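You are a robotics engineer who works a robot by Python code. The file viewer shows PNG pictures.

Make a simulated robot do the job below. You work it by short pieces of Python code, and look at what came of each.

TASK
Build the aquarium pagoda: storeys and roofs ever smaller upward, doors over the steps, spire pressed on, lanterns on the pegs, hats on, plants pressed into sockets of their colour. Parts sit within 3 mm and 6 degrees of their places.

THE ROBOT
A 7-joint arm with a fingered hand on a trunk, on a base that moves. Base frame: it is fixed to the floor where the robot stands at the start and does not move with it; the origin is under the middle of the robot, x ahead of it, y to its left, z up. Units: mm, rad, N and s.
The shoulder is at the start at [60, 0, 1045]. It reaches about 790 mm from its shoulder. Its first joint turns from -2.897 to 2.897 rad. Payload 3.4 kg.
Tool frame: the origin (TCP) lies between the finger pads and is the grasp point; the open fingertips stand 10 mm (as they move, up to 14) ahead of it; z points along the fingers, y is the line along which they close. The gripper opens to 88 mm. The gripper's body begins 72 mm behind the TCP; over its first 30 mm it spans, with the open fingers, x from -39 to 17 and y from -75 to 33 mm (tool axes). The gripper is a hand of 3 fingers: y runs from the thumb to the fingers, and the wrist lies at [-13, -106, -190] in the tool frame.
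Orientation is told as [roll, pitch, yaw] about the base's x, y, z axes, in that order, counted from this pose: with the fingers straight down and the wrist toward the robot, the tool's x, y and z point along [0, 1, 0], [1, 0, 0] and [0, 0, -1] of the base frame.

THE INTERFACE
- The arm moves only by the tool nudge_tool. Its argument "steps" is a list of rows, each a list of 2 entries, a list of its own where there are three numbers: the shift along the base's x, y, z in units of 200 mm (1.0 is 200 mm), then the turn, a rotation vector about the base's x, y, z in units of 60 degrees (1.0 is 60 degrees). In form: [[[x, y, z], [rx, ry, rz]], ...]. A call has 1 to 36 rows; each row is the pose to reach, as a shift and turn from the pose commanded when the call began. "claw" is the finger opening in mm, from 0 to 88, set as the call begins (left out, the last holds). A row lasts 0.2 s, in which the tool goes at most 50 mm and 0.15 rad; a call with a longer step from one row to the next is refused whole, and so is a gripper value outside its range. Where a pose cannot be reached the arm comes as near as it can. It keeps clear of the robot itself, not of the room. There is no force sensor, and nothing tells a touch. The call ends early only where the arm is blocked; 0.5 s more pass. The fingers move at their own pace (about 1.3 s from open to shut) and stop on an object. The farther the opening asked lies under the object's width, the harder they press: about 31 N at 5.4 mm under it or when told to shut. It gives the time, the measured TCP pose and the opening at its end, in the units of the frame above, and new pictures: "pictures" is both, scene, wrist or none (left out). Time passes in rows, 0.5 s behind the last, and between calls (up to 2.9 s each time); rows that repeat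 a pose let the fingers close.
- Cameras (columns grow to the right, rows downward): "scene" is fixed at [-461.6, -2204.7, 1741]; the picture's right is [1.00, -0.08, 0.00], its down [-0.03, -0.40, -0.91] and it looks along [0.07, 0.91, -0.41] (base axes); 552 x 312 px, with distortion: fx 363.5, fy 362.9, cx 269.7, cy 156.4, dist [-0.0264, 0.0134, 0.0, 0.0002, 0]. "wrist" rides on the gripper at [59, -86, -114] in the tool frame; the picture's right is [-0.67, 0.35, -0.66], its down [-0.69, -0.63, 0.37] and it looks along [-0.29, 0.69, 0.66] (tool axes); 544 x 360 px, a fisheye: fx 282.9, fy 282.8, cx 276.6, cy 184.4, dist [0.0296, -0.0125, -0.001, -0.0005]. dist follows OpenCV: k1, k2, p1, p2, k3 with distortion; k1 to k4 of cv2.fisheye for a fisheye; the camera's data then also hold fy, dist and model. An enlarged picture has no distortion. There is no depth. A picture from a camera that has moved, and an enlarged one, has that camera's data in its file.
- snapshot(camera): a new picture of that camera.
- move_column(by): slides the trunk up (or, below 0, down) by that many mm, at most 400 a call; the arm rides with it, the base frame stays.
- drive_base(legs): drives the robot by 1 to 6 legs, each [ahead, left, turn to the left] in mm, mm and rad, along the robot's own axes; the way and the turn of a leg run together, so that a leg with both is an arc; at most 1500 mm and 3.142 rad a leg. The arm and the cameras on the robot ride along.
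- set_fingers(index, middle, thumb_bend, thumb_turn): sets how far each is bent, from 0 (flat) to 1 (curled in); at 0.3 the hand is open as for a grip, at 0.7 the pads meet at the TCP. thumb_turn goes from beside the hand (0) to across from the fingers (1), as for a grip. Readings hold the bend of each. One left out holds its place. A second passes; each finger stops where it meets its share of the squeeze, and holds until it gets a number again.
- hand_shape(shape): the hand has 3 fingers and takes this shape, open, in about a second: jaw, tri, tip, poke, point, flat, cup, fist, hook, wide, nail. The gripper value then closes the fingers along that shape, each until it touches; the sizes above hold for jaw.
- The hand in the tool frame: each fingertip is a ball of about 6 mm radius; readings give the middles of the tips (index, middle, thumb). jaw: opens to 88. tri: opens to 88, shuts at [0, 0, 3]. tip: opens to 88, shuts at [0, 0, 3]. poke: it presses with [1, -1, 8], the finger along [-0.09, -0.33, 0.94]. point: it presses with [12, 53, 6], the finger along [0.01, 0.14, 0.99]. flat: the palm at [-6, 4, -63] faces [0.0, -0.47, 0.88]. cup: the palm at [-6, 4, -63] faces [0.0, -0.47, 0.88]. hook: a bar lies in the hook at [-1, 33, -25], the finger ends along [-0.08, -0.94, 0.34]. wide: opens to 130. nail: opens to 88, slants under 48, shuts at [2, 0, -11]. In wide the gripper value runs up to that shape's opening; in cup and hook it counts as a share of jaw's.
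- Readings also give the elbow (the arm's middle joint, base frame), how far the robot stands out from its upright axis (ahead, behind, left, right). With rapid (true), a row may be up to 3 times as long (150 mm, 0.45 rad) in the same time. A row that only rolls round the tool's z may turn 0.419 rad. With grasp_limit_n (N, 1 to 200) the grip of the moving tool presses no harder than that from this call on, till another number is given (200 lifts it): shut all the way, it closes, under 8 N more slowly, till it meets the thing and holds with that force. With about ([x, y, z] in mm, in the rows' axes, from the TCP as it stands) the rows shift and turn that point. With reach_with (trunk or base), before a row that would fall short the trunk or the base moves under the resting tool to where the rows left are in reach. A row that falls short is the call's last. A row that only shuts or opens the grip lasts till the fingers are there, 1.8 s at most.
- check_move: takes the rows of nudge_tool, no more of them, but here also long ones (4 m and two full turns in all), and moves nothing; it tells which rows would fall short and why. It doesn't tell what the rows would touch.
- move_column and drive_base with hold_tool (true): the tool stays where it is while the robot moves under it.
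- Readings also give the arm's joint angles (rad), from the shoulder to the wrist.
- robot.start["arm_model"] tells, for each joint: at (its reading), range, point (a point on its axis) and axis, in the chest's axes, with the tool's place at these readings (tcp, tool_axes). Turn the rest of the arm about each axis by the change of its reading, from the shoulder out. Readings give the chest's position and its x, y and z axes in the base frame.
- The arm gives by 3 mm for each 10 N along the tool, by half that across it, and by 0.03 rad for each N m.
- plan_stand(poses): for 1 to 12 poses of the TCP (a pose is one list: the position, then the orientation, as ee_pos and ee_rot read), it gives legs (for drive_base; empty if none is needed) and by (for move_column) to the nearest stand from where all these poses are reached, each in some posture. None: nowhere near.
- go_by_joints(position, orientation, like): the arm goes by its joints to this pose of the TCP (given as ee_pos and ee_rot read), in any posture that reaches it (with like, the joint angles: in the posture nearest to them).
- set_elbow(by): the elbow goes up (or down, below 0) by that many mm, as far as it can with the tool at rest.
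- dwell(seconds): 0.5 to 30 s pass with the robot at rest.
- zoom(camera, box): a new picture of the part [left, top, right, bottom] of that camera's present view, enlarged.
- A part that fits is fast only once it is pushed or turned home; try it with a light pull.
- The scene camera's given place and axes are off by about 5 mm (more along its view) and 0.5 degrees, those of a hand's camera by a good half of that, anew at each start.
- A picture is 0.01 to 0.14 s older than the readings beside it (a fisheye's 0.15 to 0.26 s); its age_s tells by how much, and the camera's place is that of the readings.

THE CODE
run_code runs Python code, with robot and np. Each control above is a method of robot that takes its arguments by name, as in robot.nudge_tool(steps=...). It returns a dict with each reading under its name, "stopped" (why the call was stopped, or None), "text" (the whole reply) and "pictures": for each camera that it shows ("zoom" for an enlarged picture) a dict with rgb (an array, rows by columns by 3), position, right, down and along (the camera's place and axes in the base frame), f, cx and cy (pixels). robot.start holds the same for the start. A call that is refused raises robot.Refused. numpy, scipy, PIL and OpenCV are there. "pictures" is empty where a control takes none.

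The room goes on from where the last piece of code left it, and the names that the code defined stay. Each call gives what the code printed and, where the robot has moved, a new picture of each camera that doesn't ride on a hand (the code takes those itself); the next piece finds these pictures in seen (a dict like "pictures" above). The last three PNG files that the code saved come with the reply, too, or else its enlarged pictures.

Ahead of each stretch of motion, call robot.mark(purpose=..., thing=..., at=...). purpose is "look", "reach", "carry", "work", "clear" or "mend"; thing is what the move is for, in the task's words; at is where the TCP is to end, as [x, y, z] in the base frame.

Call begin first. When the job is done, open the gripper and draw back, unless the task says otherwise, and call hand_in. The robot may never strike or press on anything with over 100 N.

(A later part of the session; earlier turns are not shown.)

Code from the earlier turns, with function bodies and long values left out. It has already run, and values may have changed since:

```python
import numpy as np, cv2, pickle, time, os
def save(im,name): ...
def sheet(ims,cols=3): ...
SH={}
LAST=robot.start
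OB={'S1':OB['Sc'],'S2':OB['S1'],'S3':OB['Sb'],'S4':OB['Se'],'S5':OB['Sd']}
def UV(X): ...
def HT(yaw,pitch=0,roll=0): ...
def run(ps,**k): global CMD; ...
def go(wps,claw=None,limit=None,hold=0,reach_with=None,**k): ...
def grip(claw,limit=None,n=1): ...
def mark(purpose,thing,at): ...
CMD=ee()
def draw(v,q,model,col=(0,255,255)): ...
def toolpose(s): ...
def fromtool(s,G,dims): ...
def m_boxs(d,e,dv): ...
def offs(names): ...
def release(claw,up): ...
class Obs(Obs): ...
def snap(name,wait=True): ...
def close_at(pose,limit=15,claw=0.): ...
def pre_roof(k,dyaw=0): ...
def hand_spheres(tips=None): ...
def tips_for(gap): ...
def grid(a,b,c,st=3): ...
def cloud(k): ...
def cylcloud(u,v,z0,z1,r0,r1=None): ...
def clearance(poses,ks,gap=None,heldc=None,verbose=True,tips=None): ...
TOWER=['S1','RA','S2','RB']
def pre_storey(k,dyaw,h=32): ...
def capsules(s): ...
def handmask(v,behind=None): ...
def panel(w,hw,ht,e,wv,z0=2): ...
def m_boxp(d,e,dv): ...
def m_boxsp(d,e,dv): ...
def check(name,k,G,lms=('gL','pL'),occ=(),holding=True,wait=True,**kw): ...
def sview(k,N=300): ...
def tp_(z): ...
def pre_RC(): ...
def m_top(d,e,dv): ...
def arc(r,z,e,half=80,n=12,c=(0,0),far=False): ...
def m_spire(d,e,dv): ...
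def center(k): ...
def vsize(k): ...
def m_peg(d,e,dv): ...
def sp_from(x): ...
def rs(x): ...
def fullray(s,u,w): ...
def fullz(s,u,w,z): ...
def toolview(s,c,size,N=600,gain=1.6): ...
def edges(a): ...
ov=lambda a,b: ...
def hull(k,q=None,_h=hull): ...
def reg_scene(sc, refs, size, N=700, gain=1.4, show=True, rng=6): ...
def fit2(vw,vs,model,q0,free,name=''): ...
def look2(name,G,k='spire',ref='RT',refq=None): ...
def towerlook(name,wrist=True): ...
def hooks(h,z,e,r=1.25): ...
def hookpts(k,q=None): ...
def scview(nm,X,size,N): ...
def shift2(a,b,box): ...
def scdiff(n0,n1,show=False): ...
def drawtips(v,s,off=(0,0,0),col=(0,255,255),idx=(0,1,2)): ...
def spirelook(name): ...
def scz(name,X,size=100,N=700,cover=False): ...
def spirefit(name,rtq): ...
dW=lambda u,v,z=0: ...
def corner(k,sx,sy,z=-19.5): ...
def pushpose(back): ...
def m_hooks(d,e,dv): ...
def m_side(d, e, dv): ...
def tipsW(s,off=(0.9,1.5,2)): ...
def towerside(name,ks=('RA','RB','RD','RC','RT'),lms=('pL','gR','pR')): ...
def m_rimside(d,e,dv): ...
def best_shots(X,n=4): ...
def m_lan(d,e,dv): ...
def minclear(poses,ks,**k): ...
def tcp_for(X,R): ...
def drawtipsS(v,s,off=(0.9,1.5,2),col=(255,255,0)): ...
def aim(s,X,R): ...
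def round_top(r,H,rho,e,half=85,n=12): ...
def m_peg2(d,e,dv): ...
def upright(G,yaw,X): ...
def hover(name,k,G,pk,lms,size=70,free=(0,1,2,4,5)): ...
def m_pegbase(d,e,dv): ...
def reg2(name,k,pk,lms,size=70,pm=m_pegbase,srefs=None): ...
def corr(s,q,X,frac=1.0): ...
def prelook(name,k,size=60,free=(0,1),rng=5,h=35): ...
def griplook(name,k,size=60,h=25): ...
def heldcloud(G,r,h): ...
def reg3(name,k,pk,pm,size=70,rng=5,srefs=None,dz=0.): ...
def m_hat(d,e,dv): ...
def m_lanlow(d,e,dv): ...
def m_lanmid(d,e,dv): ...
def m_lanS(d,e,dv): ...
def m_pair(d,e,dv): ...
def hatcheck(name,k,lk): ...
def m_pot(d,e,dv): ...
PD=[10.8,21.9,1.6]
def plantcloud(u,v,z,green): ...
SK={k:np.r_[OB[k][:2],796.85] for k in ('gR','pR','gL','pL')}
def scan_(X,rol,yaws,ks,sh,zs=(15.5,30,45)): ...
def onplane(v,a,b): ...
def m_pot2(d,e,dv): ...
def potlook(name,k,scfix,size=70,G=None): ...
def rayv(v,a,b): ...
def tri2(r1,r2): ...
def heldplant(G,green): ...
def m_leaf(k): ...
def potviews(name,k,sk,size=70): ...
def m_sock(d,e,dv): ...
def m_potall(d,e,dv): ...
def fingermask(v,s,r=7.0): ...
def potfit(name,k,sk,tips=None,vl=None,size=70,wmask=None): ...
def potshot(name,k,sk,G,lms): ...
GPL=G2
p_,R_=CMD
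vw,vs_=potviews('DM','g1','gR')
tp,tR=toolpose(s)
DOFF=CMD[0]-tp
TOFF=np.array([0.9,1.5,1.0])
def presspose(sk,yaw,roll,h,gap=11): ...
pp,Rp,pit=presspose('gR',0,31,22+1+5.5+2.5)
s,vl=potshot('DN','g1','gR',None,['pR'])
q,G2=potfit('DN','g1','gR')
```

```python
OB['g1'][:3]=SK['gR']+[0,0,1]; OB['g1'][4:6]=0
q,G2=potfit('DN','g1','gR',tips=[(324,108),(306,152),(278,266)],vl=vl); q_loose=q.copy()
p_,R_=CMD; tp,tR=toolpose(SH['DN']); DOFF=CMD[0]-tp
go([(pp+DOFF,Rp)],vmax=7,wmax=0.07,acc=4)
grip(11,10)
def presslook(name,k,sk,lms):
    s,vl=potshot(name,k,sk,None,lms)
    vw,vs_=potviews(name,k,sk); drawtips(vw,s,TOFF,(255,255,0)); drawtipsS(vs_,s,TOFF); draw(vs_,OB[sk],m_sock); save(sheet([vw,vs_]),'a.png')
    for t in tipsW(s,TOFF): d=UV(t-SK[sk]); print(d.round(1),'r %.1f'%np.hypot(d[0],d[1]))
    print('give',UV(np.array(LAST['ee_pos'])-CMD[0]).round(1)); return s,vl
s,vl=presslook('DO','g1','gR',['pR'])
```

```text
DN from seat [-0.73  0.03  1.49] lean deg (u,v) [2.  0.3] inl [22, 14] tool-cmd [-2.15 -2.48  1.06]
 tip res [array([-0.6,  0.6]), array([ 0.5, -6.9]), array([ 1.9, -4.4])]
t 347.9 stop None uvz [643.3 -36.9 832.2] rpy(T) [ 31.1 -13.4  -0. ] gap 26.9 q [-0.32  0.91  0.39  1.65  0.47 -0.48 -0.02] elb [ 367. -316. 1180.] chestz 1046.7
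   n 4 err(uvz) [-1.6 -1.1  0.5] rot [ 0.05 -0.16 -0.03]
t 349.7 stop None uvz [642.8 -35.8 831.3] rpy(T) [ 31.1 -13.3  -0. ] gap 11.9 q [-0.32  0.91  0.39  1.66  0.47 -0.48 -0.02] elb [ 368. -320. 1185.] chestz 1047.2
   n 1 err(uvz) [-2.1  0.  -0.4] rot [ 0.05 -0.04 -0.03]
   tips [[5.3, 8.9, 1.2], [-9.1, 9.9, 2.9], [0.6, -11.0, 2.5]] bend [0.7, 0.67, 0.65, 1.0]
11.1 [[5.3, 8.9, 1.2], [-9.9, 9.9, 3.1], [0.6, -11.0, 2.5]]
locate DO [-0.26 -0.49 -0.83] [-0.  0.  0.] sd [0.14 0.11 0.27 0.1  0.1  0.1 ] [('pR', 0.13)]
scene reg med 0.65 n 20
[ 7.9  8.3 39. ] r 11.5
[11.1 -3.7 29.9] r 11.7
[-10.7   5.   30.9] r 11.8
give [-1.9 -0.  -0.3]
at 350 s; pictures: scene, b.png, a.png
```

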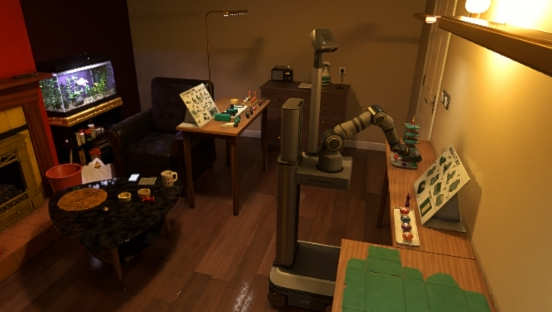

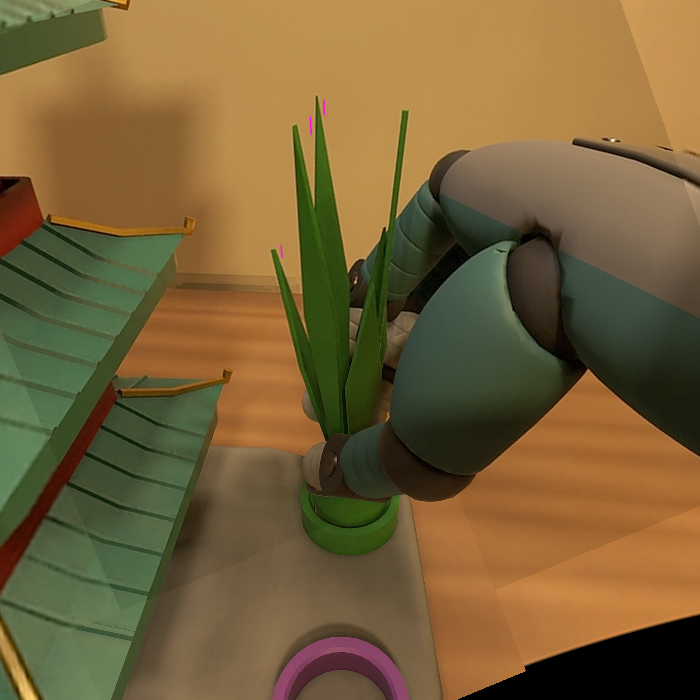

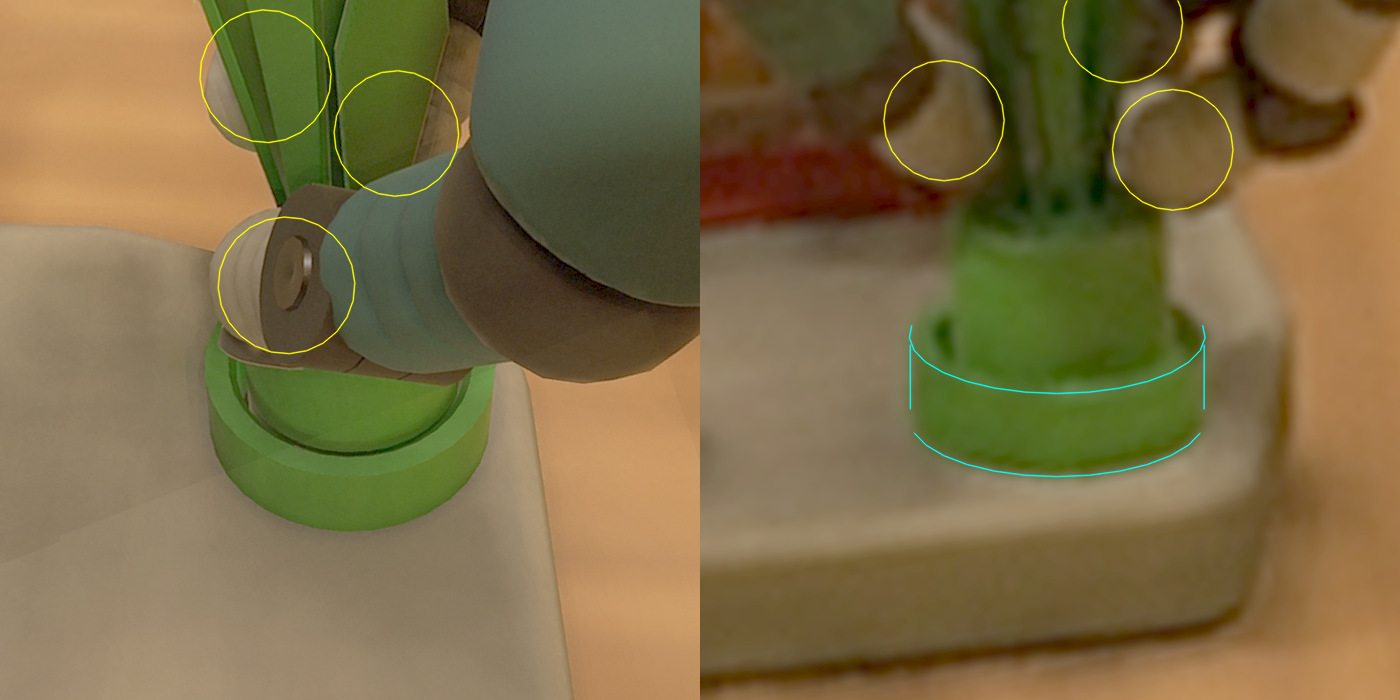

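```python
p_,R_=CMD; p_press=p_.copy()
mark('work','green plant',p_-[0,0,9])
run([(p_+dW(0,-0.4,0)-[0,0,d],R_) for d in (2,4,5.8,7.5,9)])
s,vl=presslook('DP','g1','gR',['pR'])
def tipshift(n0,n1,X,size=60):
    a=scview(n0,X,size,480); b=scview(n1,X,size,480); d,e=shift2(a,b,(140,120,340,360)); print(n0,n1,'shift mm (right,down)',(d/8).round(2),'err %.3f'%e); return a,b
```

```text
t 351.4 stop None uvz [644.2 -36.9 830.3] rpy(T) [ 31.3 -13.5  -0.1] gap 9.2 q [-0.31  0.92  0.39  1.65  0.45 -0.48 -0.01] elb [ 368. -319. 1180.] chestz 1048.7
   n 5 err(uvz) [-0.7 -0.7  7.6] rot [ 0.33 -0.27 -0.02]
9.3 [[4.5, 12.6, 3.5], [-9.0, 10.1, 2.6], [2.3, -10.9, 3.1]]
locate DP [ 0.18 -1.07 -0.23] [-0.   -0.01  0.  ] sd [0.11 0.11 0.23 0.1  0.1  0.1 ] [('pR', 0.09)]
scene reg med 0.66 n 19
[12.4  7.6 34.7] r 14.5
[11.4 -4.4 28.1] r 12.2
[-10.3   5.5  28.5] r 11.7
give [-0.8 -0.9  7.4]
at 352 s; pictures: scene, b.png, a.png
```

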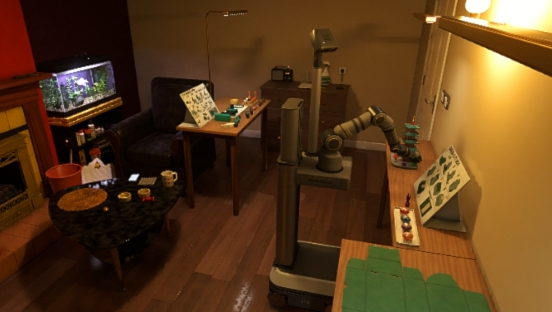

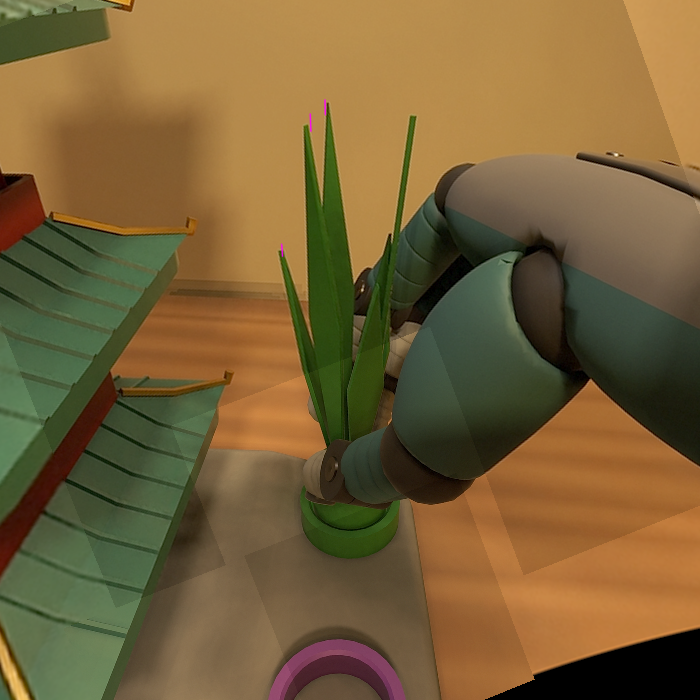

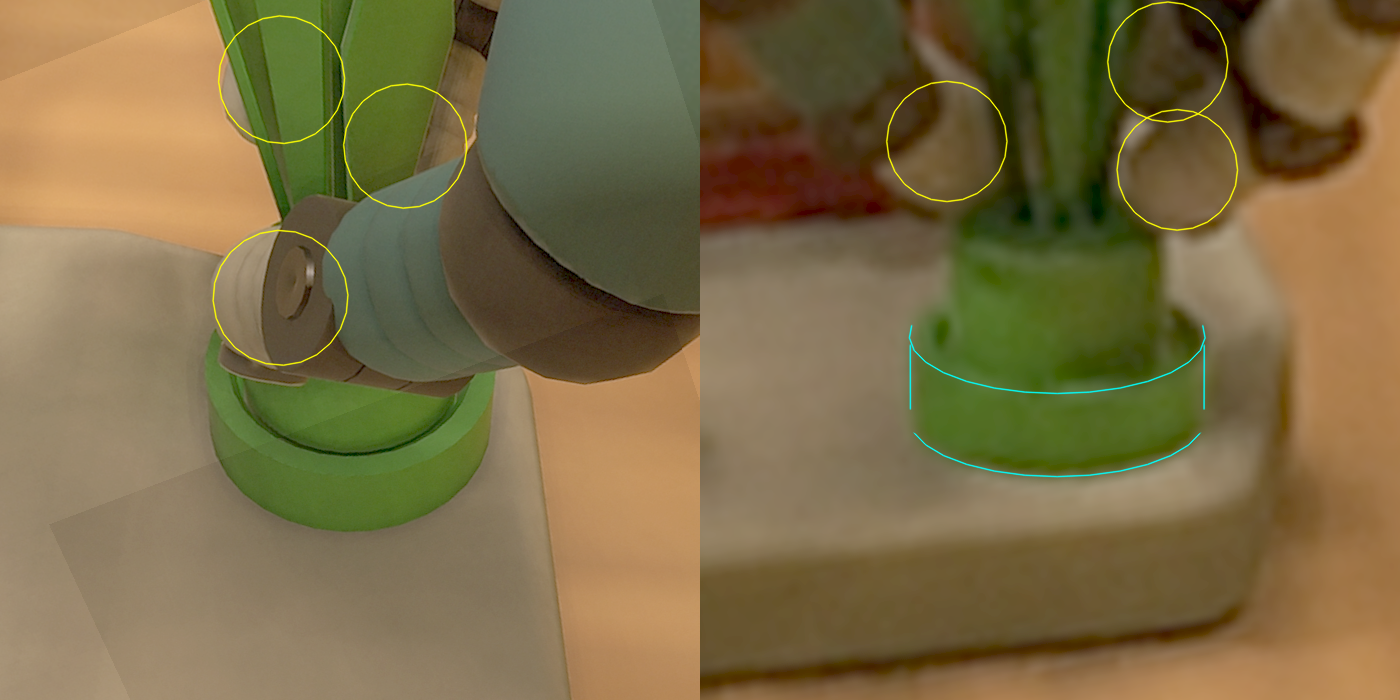

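```python
def pulltest(name,k,sk,lms,relieve,down):
    p_,R_=CMD
    run([(p_+[0,0,relieve*f],R_) for f in (0.4,0.8,1)])
    p_,R_=CMD
    run([(p_,R_),(p_,R_)]+[(p_-[0,0,down*f],R_) for f in (0.15,0.5,0.85,1)],claw=27.)
    grip(17,3)
    s0,vl0=presslook(name+'a',k,sk,lms)
    p_,R_=CMD
    run([(p_+[0,0,d],R_) for d in (1.3,2.6)])
    s1,vl1=presslook(name+'b',k,sk,lms)
    save(sheet([vl0,vl1]),'b.png')
    a=np.asarray(vl0.im,float); print('hand rose',(toolpose(s1)[0]-toolpose(s0)[0])[2].round(2))
    return s0,s1,vl0,vl1
s0,s1,vl0,vl1=pulltest('DQ','g1','gR',['pR'],7.5,12.0)
```

```text
t 352.8 stop None uvz [644.4 -36.9 830.8] rpy(T) [ 31.2 -13.3   0.1] gap 8.7 q [-0.31  0.92  0.39  1.65  0.46 -0.48 -0.01] elb [ 366. -319. 1182.] chestz 1046.8
   n 3 err(uvz) [-0.5 -0.7  0.6] rot [ 0.16 -0.04  0.12]
t 355.4 stop None uvz [642.2 -36.5 817.7] rpy(T) [ 31.1 -13.4   0.1] gap 25.8 q [-0.31  0.95  0.39  1.64  0.43 -0.5   0.  ] elb [ 370. -318. 1174.] chestz 1047.0
   n 6 err(uvz) [-2.6 -0.3 -0.5] rot [ 0.05 -0.16  0.09]
t 356.7 stop None uvz [642.  -37.3 819.9] rpy(T) [ 31.1 -13.3   0.1] gap 18.2 q [-0.31  0.95  0.39  1.64  0.43 -0.5   0.  ] elb [ 370. -318. 1174.] chestz 1047.0
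   n 1 err(uvz) [-2.9 -1.1  1.7] rot [ 0.05 -0.04  0.09]
   tips [[5.0, 15.4, 3.7], [-8.6, 15.7, 3.4], [0.4, -15.9, 3.3]] bend [0.62, 0.62, 0.62, 1.0]
18.4 [[5.0, 15.4, 3.7], [-8.6, 15.7, 3.4], [1.3, -15.8, 2.7]]
locate DQa [-0.74 -1.17 -0.78] [-0.   -0.01  0.  ] sd [0.09 0.1  0.19 0.1  0.1  0.1 ] [('pR', 0.11)]
scene reg med 0.45 n 20
[14.2  8.3 24.3] r 16.5
[16.1 -3.5 17.8] r 16.5
[-15.9   4.6  16.1] r 16.5
give [-2.9 -1.1  1.8]
t 358.1 stop None uvz [643.8 -37.7 821.1] rpy(T) [ 31.1 -13.3   0.1] gap 17.7 q [-0.31  0.94  0.39  1.64  0.44 -0.49 -0.  ] elb [ 372. -314. 1176.] chestz 1047.0
   n 2 err(uvz) [-1.1 -1.5  0.3] rot [ 0.05 -0.04  0.09]
17.6 [[5.0, 15.4, 3.7], [-8.6, 15.7, 3.4], [1.3, -15.8, 2.7]]
locate DQb [-0.21 -1.64 -0.46] [-0. -0.  0.] sd [0.09 0.1  0.2  0.1  0.1  0.1 ] [('pR', 0.09)]
scene reg med 0.42 n 22
[14.8  8.3 27. ] r 17.0
[16.6 -3.5 20.5] r 17.0
[-15.3   4.6  18.7] r 16.0
give [-1.1 -1.5  0.4]
hand rose 2.65
at 359 s; pictures: scene, a.png, b.png
```

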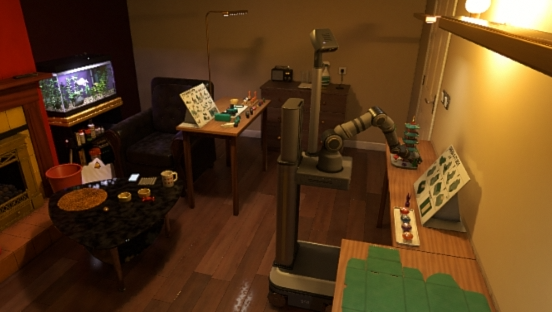

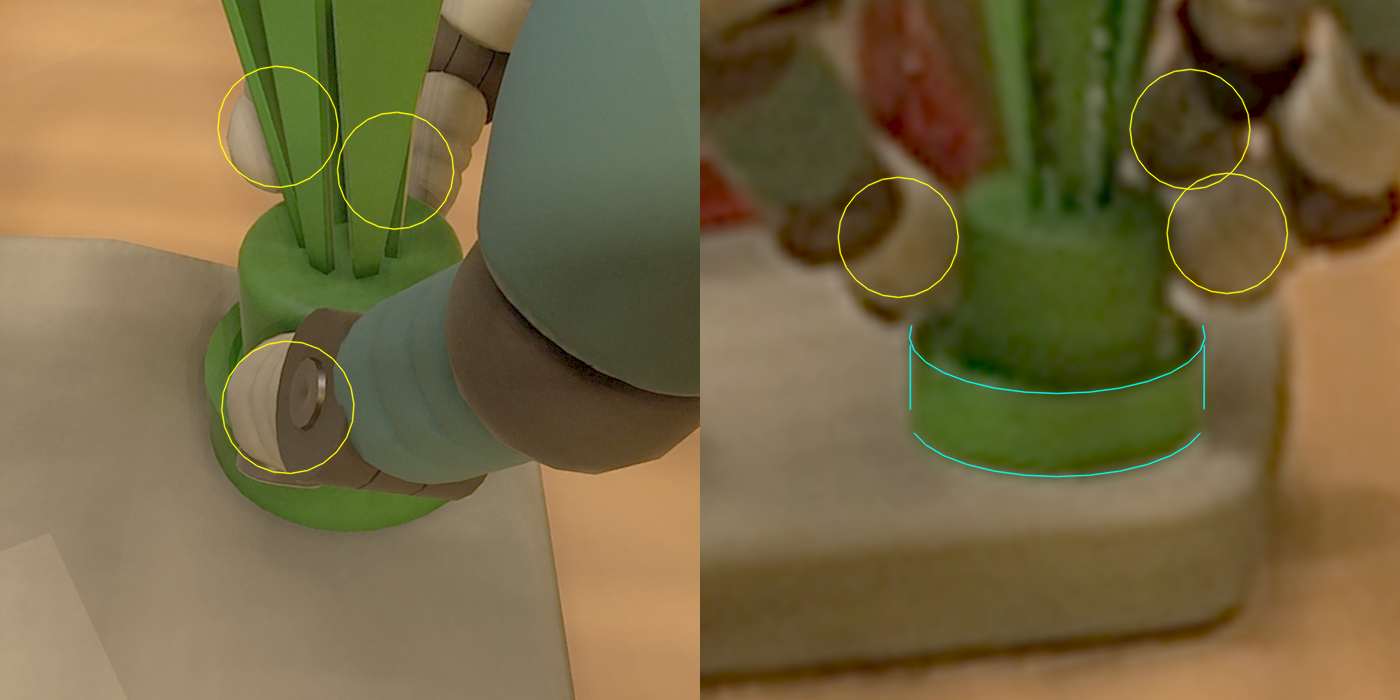

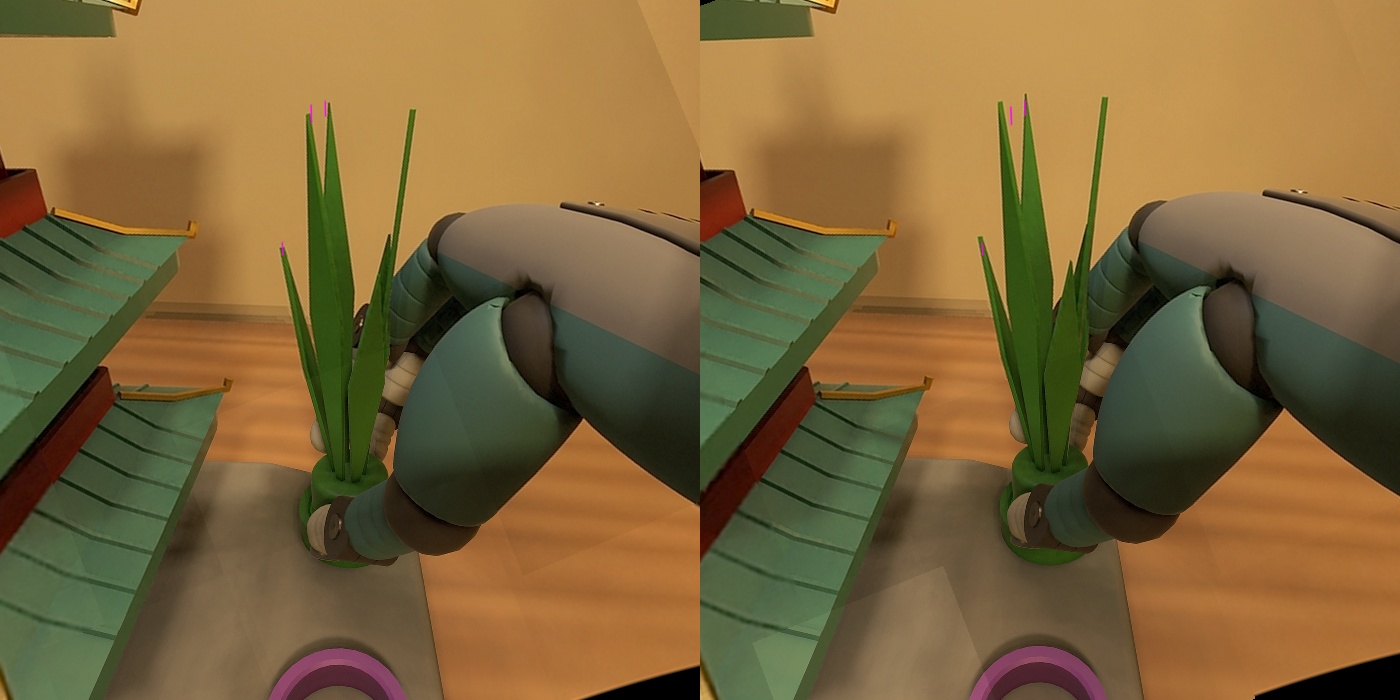

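```python
X=SK['gR']+[0,0,18]
ims=[]
for nm in ('DN','DO','DP','DQa','DQb'):
    sc=SH['S_'+nm]; f0=sc.fix; sc.fix=SH['S_DP'].fix; v=sc.view(X,50,500,gain=2.0); sc.fix=f0
    for z in (22,): v.line(np.array([SK['gR']+[10*np.cos(a),10*np.sin(a),z] for a in np.linspace(0,6.283,30)]),(255,255,0))
    ims.append(v)
save(sheet(ims),'a.png')
ims=[]
for nm in ('DN','DO','DP','DQa','DQb'):
    v=SH[nm].view(SK['gR']+[0,0,105],60,500,gain=1.4); ims.append(v)
save(sheet(ims),'b.png'); TV=ims
```

```text
at 359 s; pictures: a.png, b.png
```

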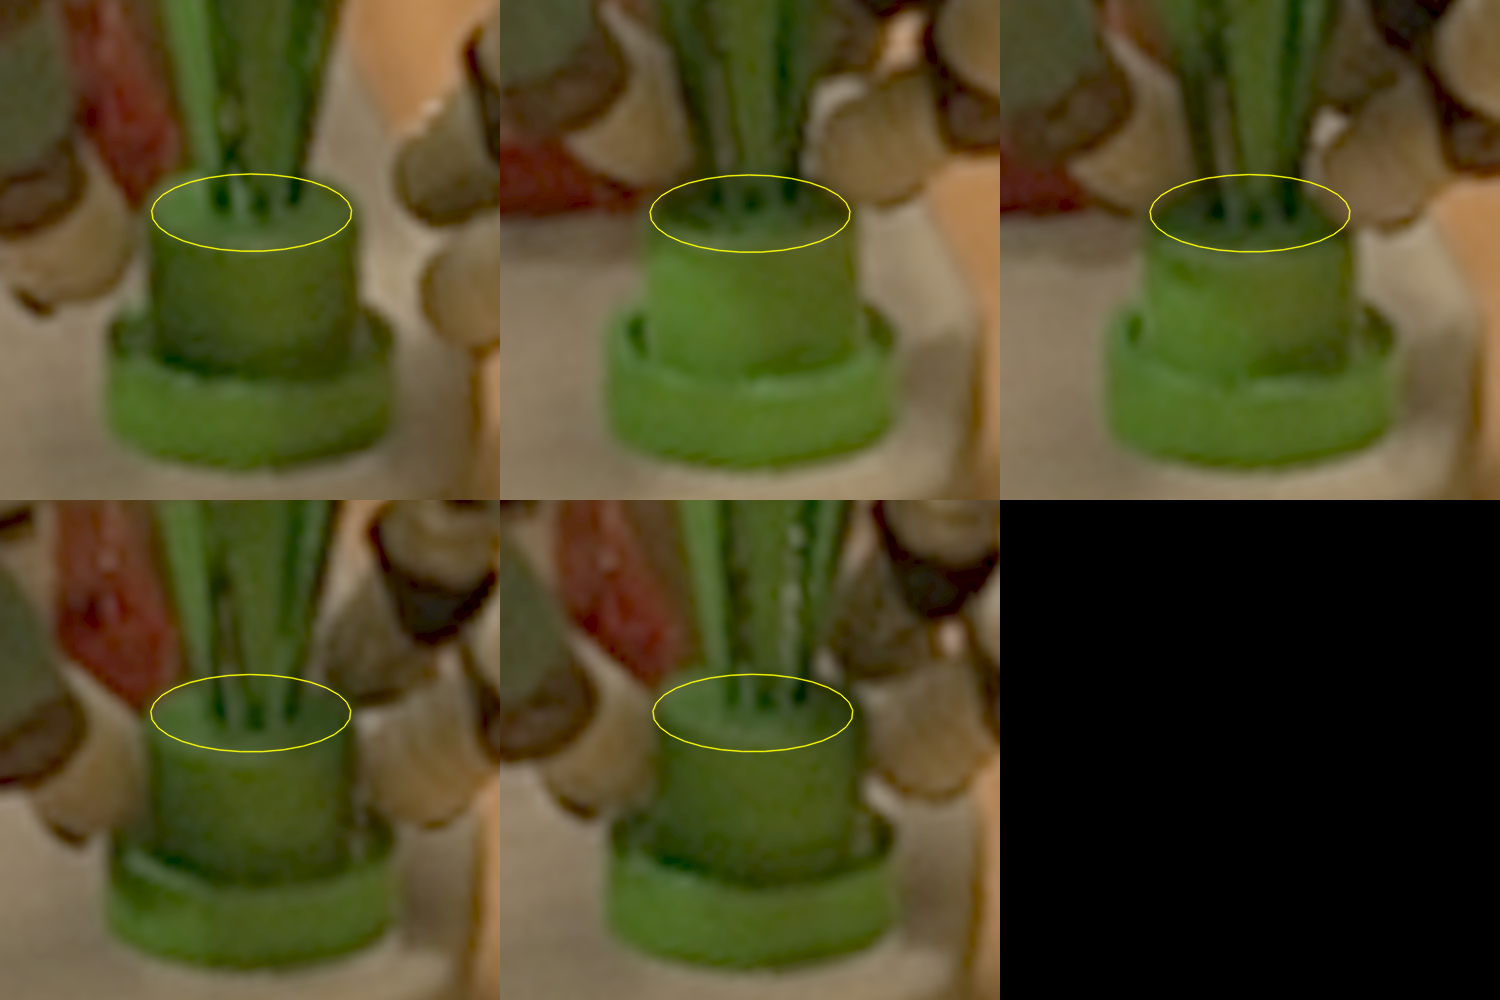

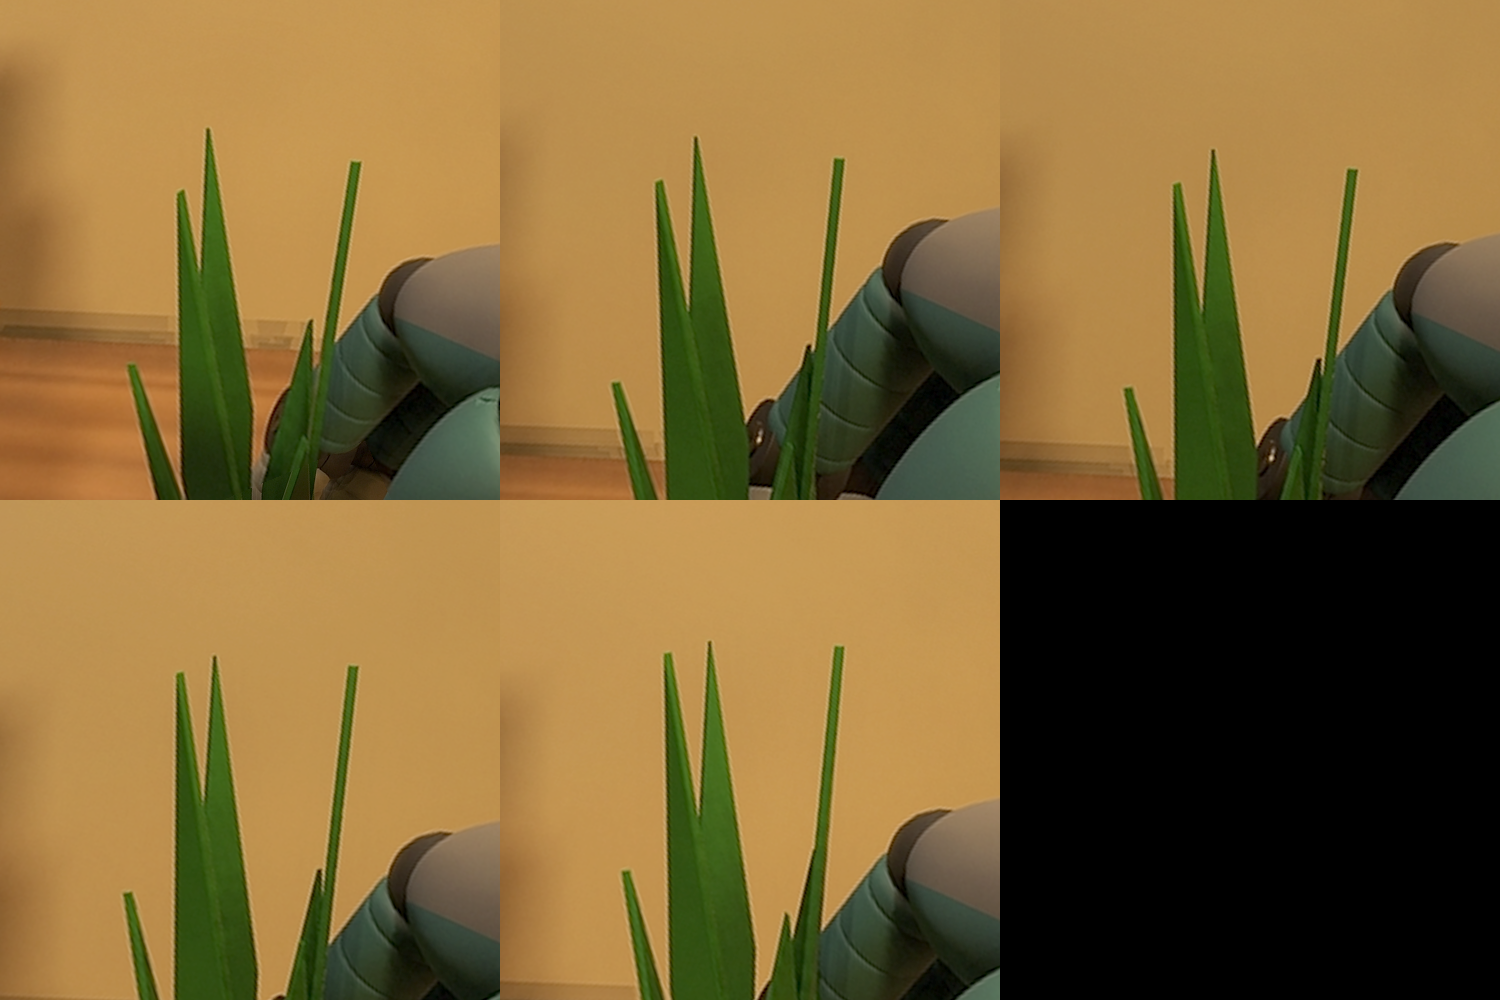

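```python
p_,R_=CMD
mark('mend','green plant',p_press-[0,0,7.5])
run([(p_,R_),(p_,R_),(p_,R_)]+[(p_+(p_press-p_)*f,R_) for f in (0.2,0.6,1)],claw=26.,limit=10)
grip(11,10)
s,vl=presslook('DR','g1','gR',['pR'])
```

```text
t 361.1 stop None uvz [642.8 -37.3 831.3] rpy(T) [ 31.1 -13.4   0.1] gap 25.3 q [-0.32  0.91  0.39  1.65  0.46 -0.48 -0.01] elb [ 366. -317. 1181.] chestz 1047.0
   n 6 err(uvz) [-2.1 -1.5 -0.4] rot [ 0.05 -0.16  0.09]
t 362.5 stop None uvz [642.3 -36.8 832. ] rpy(T) [ 31.1 -13.2  -0.2] gap 10.8 q [-0.32  0.91  0.39  1.65  0.46 -0.48 -0.01] elb [ 366. -317. 1181.] chestz 1047.0
   n 1 err(uvz) [-2.5 -1.   0.3] rot [ 0.11  0.01 -0.13]
   tips [[4.9, 11.1, 1.5], [-9.3, 11.0, 3.4], [1.0, -11.1, 2.5]] bend [0.67, 0.66, 0.66, 1.0]
11.5 [[5.4, 11.8, 2.9], [-9.3, 11.0, 3.4], [1.0, -11.1, 2.5]]
locate DR [-0.15 -2.06 -1.9 ] [-0. -0.  0.] sd [0.14 0.11 0.27 0.1  0.1  0.1 ] [('pR', 0.11)]
scene reg med 0.36 n 18
[11.2  9.  37.6] r 14.4
[12.3 -3.3 29.6] r 12.7
[-10.6   5.   30.4] r 11.8
give [-2.1 -1.   0.5]
at 363 s; pictures: scene, b.png, a.png
```

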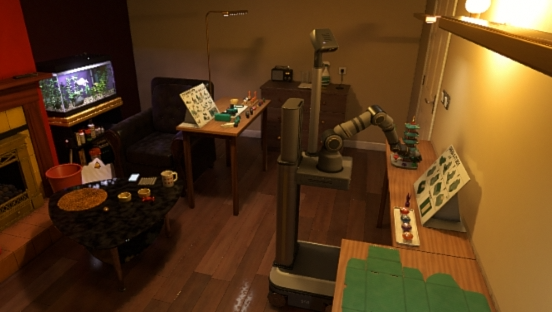

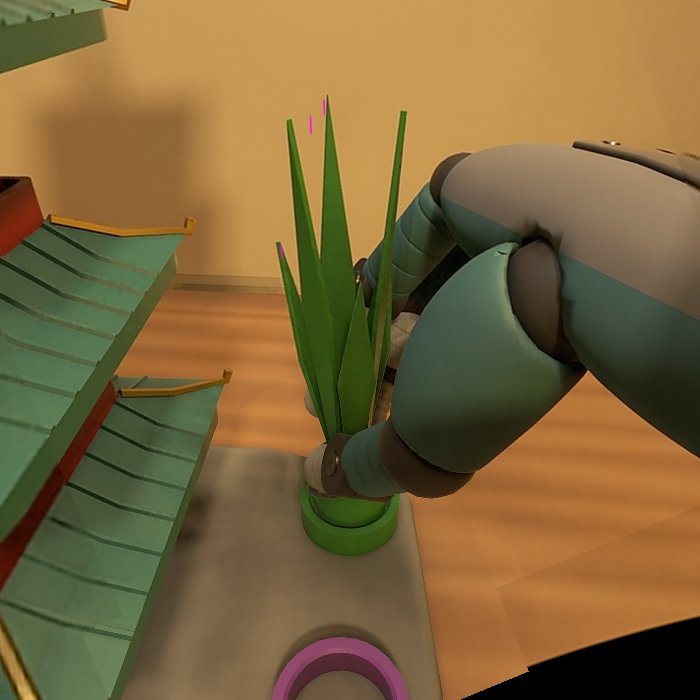

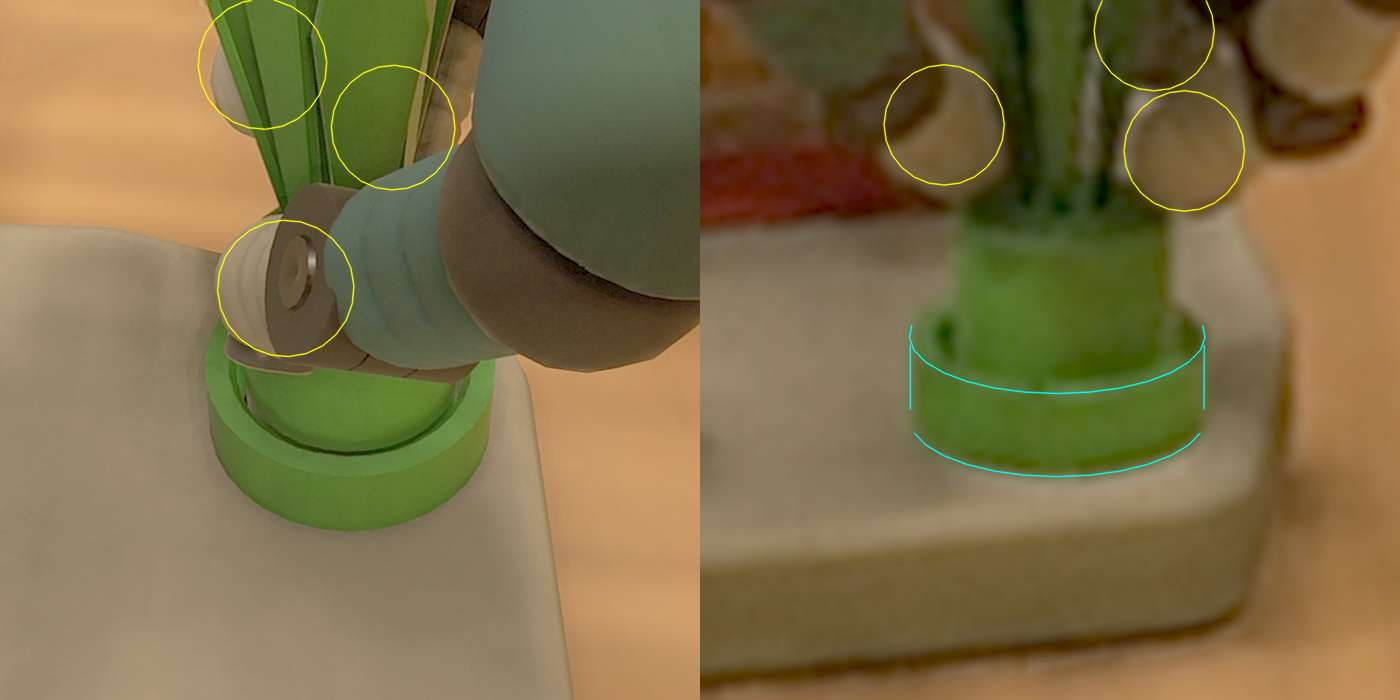

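```python
def heights(names,sk,ref):
    X=SK[sk]+[0,0,18]; ims=[]
    for nm in names:
        sc=SH['S_'+nm]; f0=sc.fix; sc.fix=SH['S_'+ref].fix; v=sc.view(X,50,500,gain=2.0); sc.fix=f0
        v.line(np.array([SK[sk]+[10*np.cos(a),10*np.sin(a),22] for a in np.linspace(0,6.283,30)]),(255,255,0)); ims.append(v)
    for nm in names: ims.append(SH[nm].view(SK[sk]+[0,0,105 if sk[0]=='g' else 70],60,500,gain=1.4))
    save(sheet(ims,cols=len(names)),'a.png')
p_,R_=CMD
mark('work','green plant',p_-[0,0,8.5])
run([(p_+dW(-0.6,-0.4,0)-[0,0,d],R_) for d in (2,4,5.8,7.3,8.5)])
s,vl=presslook('DS','g1','gR',['pR'])
p_,R_=CMD
run([(p_+[0,0,d],R_) for d in (3,6.5,9)])
mark('clear','green plant',p_+dW(0,-45,40))
grip(30)
s,vl=presslook('DT','g1','gR',['pR'])
heights(['DR','DS','DT'],'gR','DP')
```

```text
t 364.6 stop None uvz [641.2 -38.2 829.6] rpy(T) [ 31.4 -13.3   0.1] gap 12.2 q [-0.31  0.92  0.39  1.65  0.44 -0.49 -0.  ] elb [ 367. -318. 1182.] chestz 1048.3
   n 5 err(uvz) [-3.  -2.   6.4] rot [ 0.39 -0.1   0.17]
12.6 [[5.1, 9.7, 2.6], [-9.0, 12.2, 3.4], [2.0, -9.5, 1.7]]
locate DS [ 0.36 -1.32 -0.29] [-0.   -0.01  0.  ] sd [0.11 0.11 0.22 0.1  0.1  0.1 ] [('pR', 0.1)]
scene reg med 0.50 n 19
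[ 7.8  8.  34.2] r 11.2
[12.1 -3.6 27. ] r 12.6
[-10.7   4.9  29. ] r 11.8
give [-3.1 -2.2  6.1]
t 366.3 stop None uvz [642.  -38.3 830.4] rpy(T) [ 31.2 -13.1  -0.2] gap 12.9 q [-0.31  0.91  0.39  1.66  0.46 -0.48 -0.01] elb [ 368. -319. 1184.] chestz 1047.5
   n 3 err(uvz) [-2.3 -2.1 -1.8] rot [ 0.22  0.13 -0.1 ]
t 367.9 stop None uvz [642.2 -37.3 832.6] rpy(T) [ 31.1 -13.5   0.1] gap 30.8 q [-0.32  0.91  0.39  1.66  0.46 -0.48 -0.01] elb [ 365. -316. 1184.] chestz 1047.6
   n 1 err(uvz) [-2.1 -1.1  0.4] rot [ 0.11 -0.21  0.1 ]
   tips [[5.0, 21.3, 3.4], [-9.4, 20.4, 3.0], [0.0, -21.1, 1.5]] bend [0.56, 0.57, 0.56, 1.0]
31.1 [[5.0, 21.3, 3.4], [-9.4, 20.4, 3.0], [-0.4, -22.0, 2.3]]
locate DT [-0.09 -1.52  0.03] [-0.01  0.    0.  ] sd [0.12 0.11 0.24 0.1  0.1  0.1 ] [('pR', 0.09)]
scene reg med 0.37 n 22
[19.9  8.4 39.1] r 21.6
[20.7 -4.1 32. ] r 21.1
[-21.8   3.2  27.3] r 22.0
give [-2.1 -1.2  0.3]
at 368 s; pictures: scene, b.png, a.png
```

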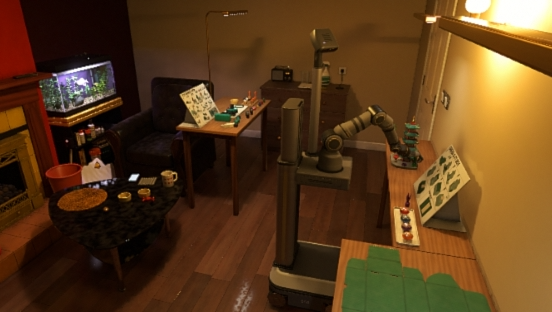

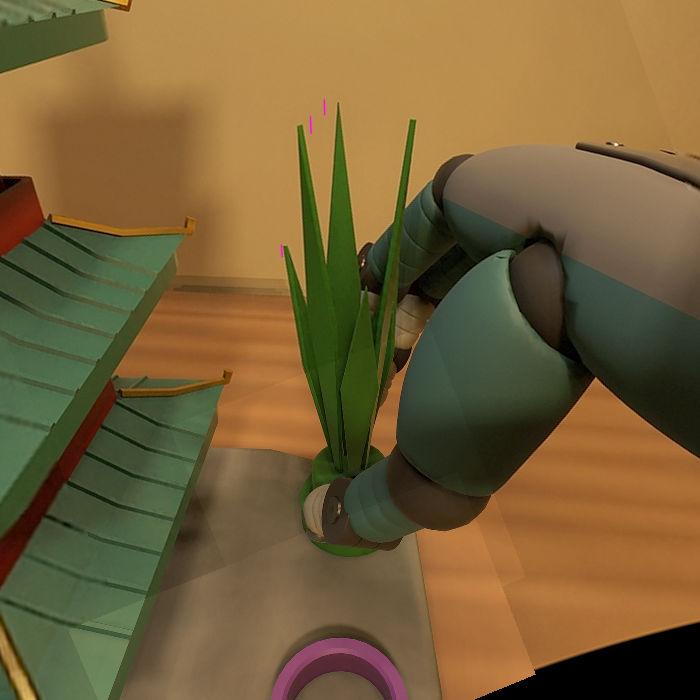

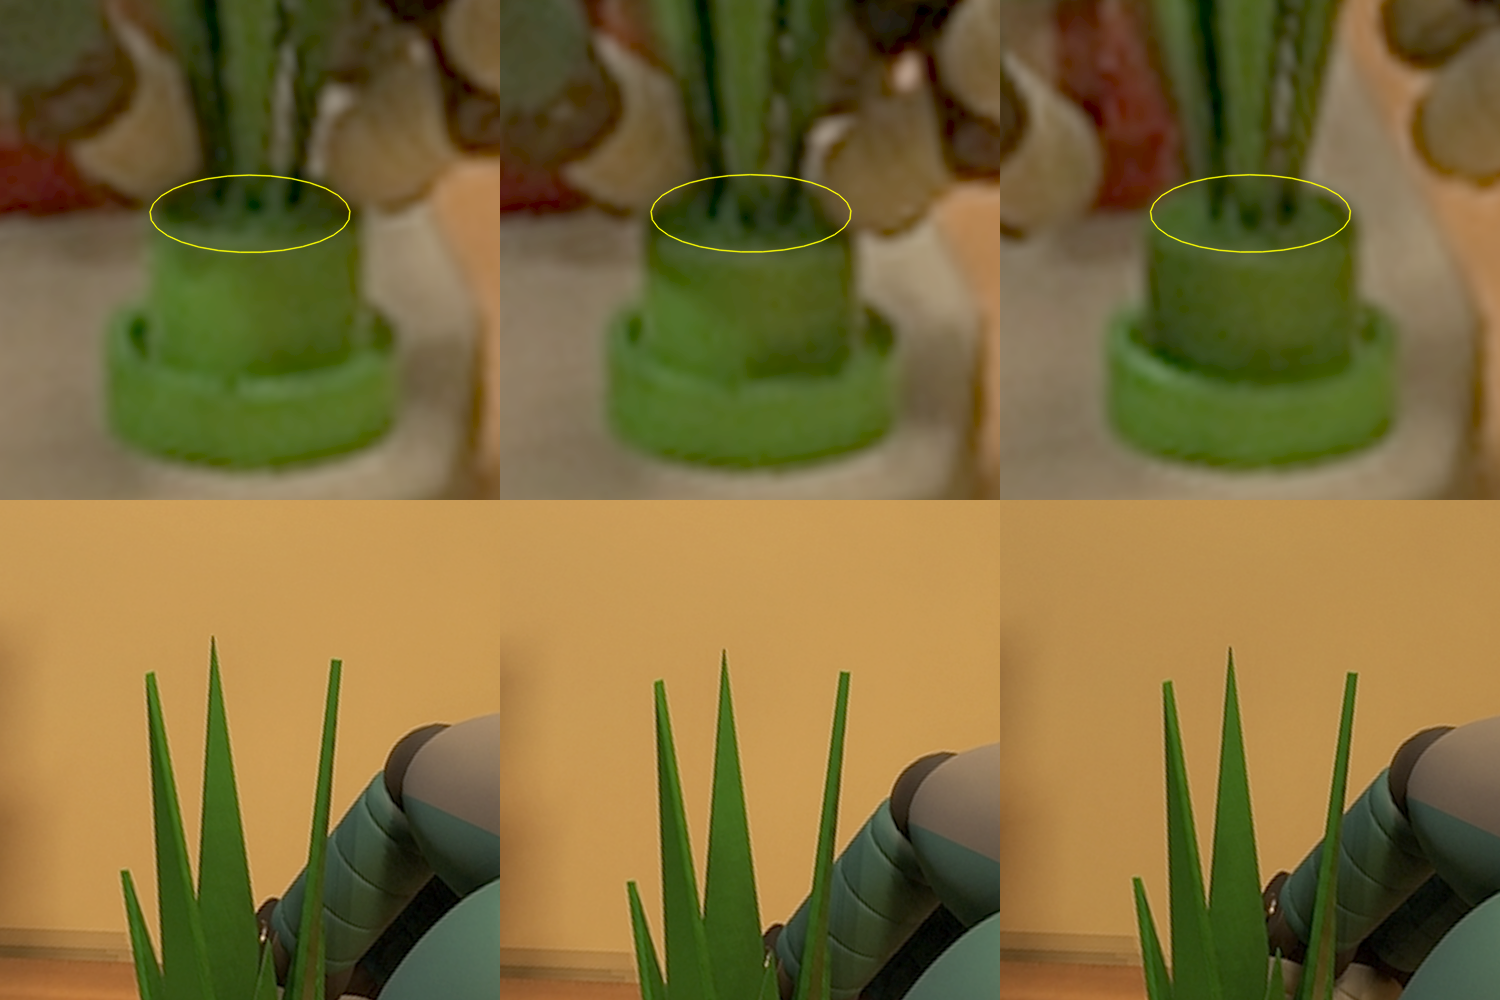

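```python
def lightpull(name,k,sk,lms,down,ref):
    p_,R_=CMD
    run([(p_-[0,0,down*f],R_) for f in (0.25,0.65,1)])
    grip(18,1)
    s0,vl0=presslook(name+'a',k,sk,lms)
    p_,R_=CMD
    run([(p_+[0,0,d],R_) for d in (1,2)])
    s1,vl1=presslook(name+'b',k,sk,lms)
    print('hand rose',(toolpose(s1)[0]-toolpose(s0)[0])[2].round(2))
    heights([ref,name+'a',name+'b'],sk,ref)
mark('work','green plant',CMD[0]-[0,0,9.3])
lightpull('DU','g1','gR',['pR'],11.3,'DT')
```

```text
t 369.4 stop None uvz [643.2 -37.9 821.2] rpy(T) [ 31.1 -13.3   0.1] gap 31.1 q [-0.31  0.94  0.39  1.64  0.44 -0.5   0.  ] elb [ 370. -316. 1175.] chestz 1047.6
   n 3 err(uvz) [-1.  -1.7  0.3] rot [ 0.11 -0.1   0.1 ]
t 371.2 stop None uvz [642.9 -37.9 821.3] rpy(T) [ 31.1 -13.5   0.1] gap 19.9 q [-0.31  0.94  0.39  1.65  0.44 -0.5   0.  ] elb [ 370. -316. 1175.] chestz 1047.6
   n 1 err(uvz) [-1.4 -1.7  0.4] rot [ 0.11 -0.21  0.1 ]
   tips [[5.1, 15.9, 2.9], [-9.3, 15.3, 3.3], [-0.2, -16.6, 2.2]] bend [0.61, 0.62, 0.61, 1.0]
17.3 [[5.2, 15.5, 4.0], [-9.3, 15.3, 3.3], [0.0, -16.4, 2.9]]
locate DUa [-0.71 -1.71 -1.55] [-0.   -0.02  0.  ] sd [0.1 0.1 0.2 0.1 0.1 0.1] [('pR', 0.16)]
scene reg med 0.49 n 22
[14.5  8.7 26.7] r 16.9
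[15.9 -4.  19.9] r 16.4
[-16.1   3.7  17.6] r 16.5
give [-1.5 -1.6  0.5]
t 372.3 stop None uvz [641.9 -37.9 822.5] rpy(T) [ 31.1 -13.3   0.1] gap 18.6 q [-0.31  0.94  0.39  1.65  0.44 -0.49  0.  ] elb [ 370. -316. 1176.] chestz 1047.6
   n 2 err(uvz) [-2.4 -1.7 -0.4] rot [ 0.11 -0.1   0.1 ]
18.8 [[5.2, 15.5, 4.0], [-9.3, 15.3, 3.3], [0.1, -16.3, 2.5]]
locate DUb [-0.32 -1.7  -0.67] [-0.   -0.01  0.  ] sd [0.1 0.1 0.2 0.1 0.1 0.1] [('pR', 0.12)]
scene reg med 0.67 n 26
[14.3  8.7 28.4] r 16.7
[15.7 -4.1 21.6] r 16.2
[-16.3   3.5  19.7] r 16.7
give [-2.4 -1.7 -0.2]
hand rose 1.69
at 373 s; pictures: scene, b.png, a.png
```

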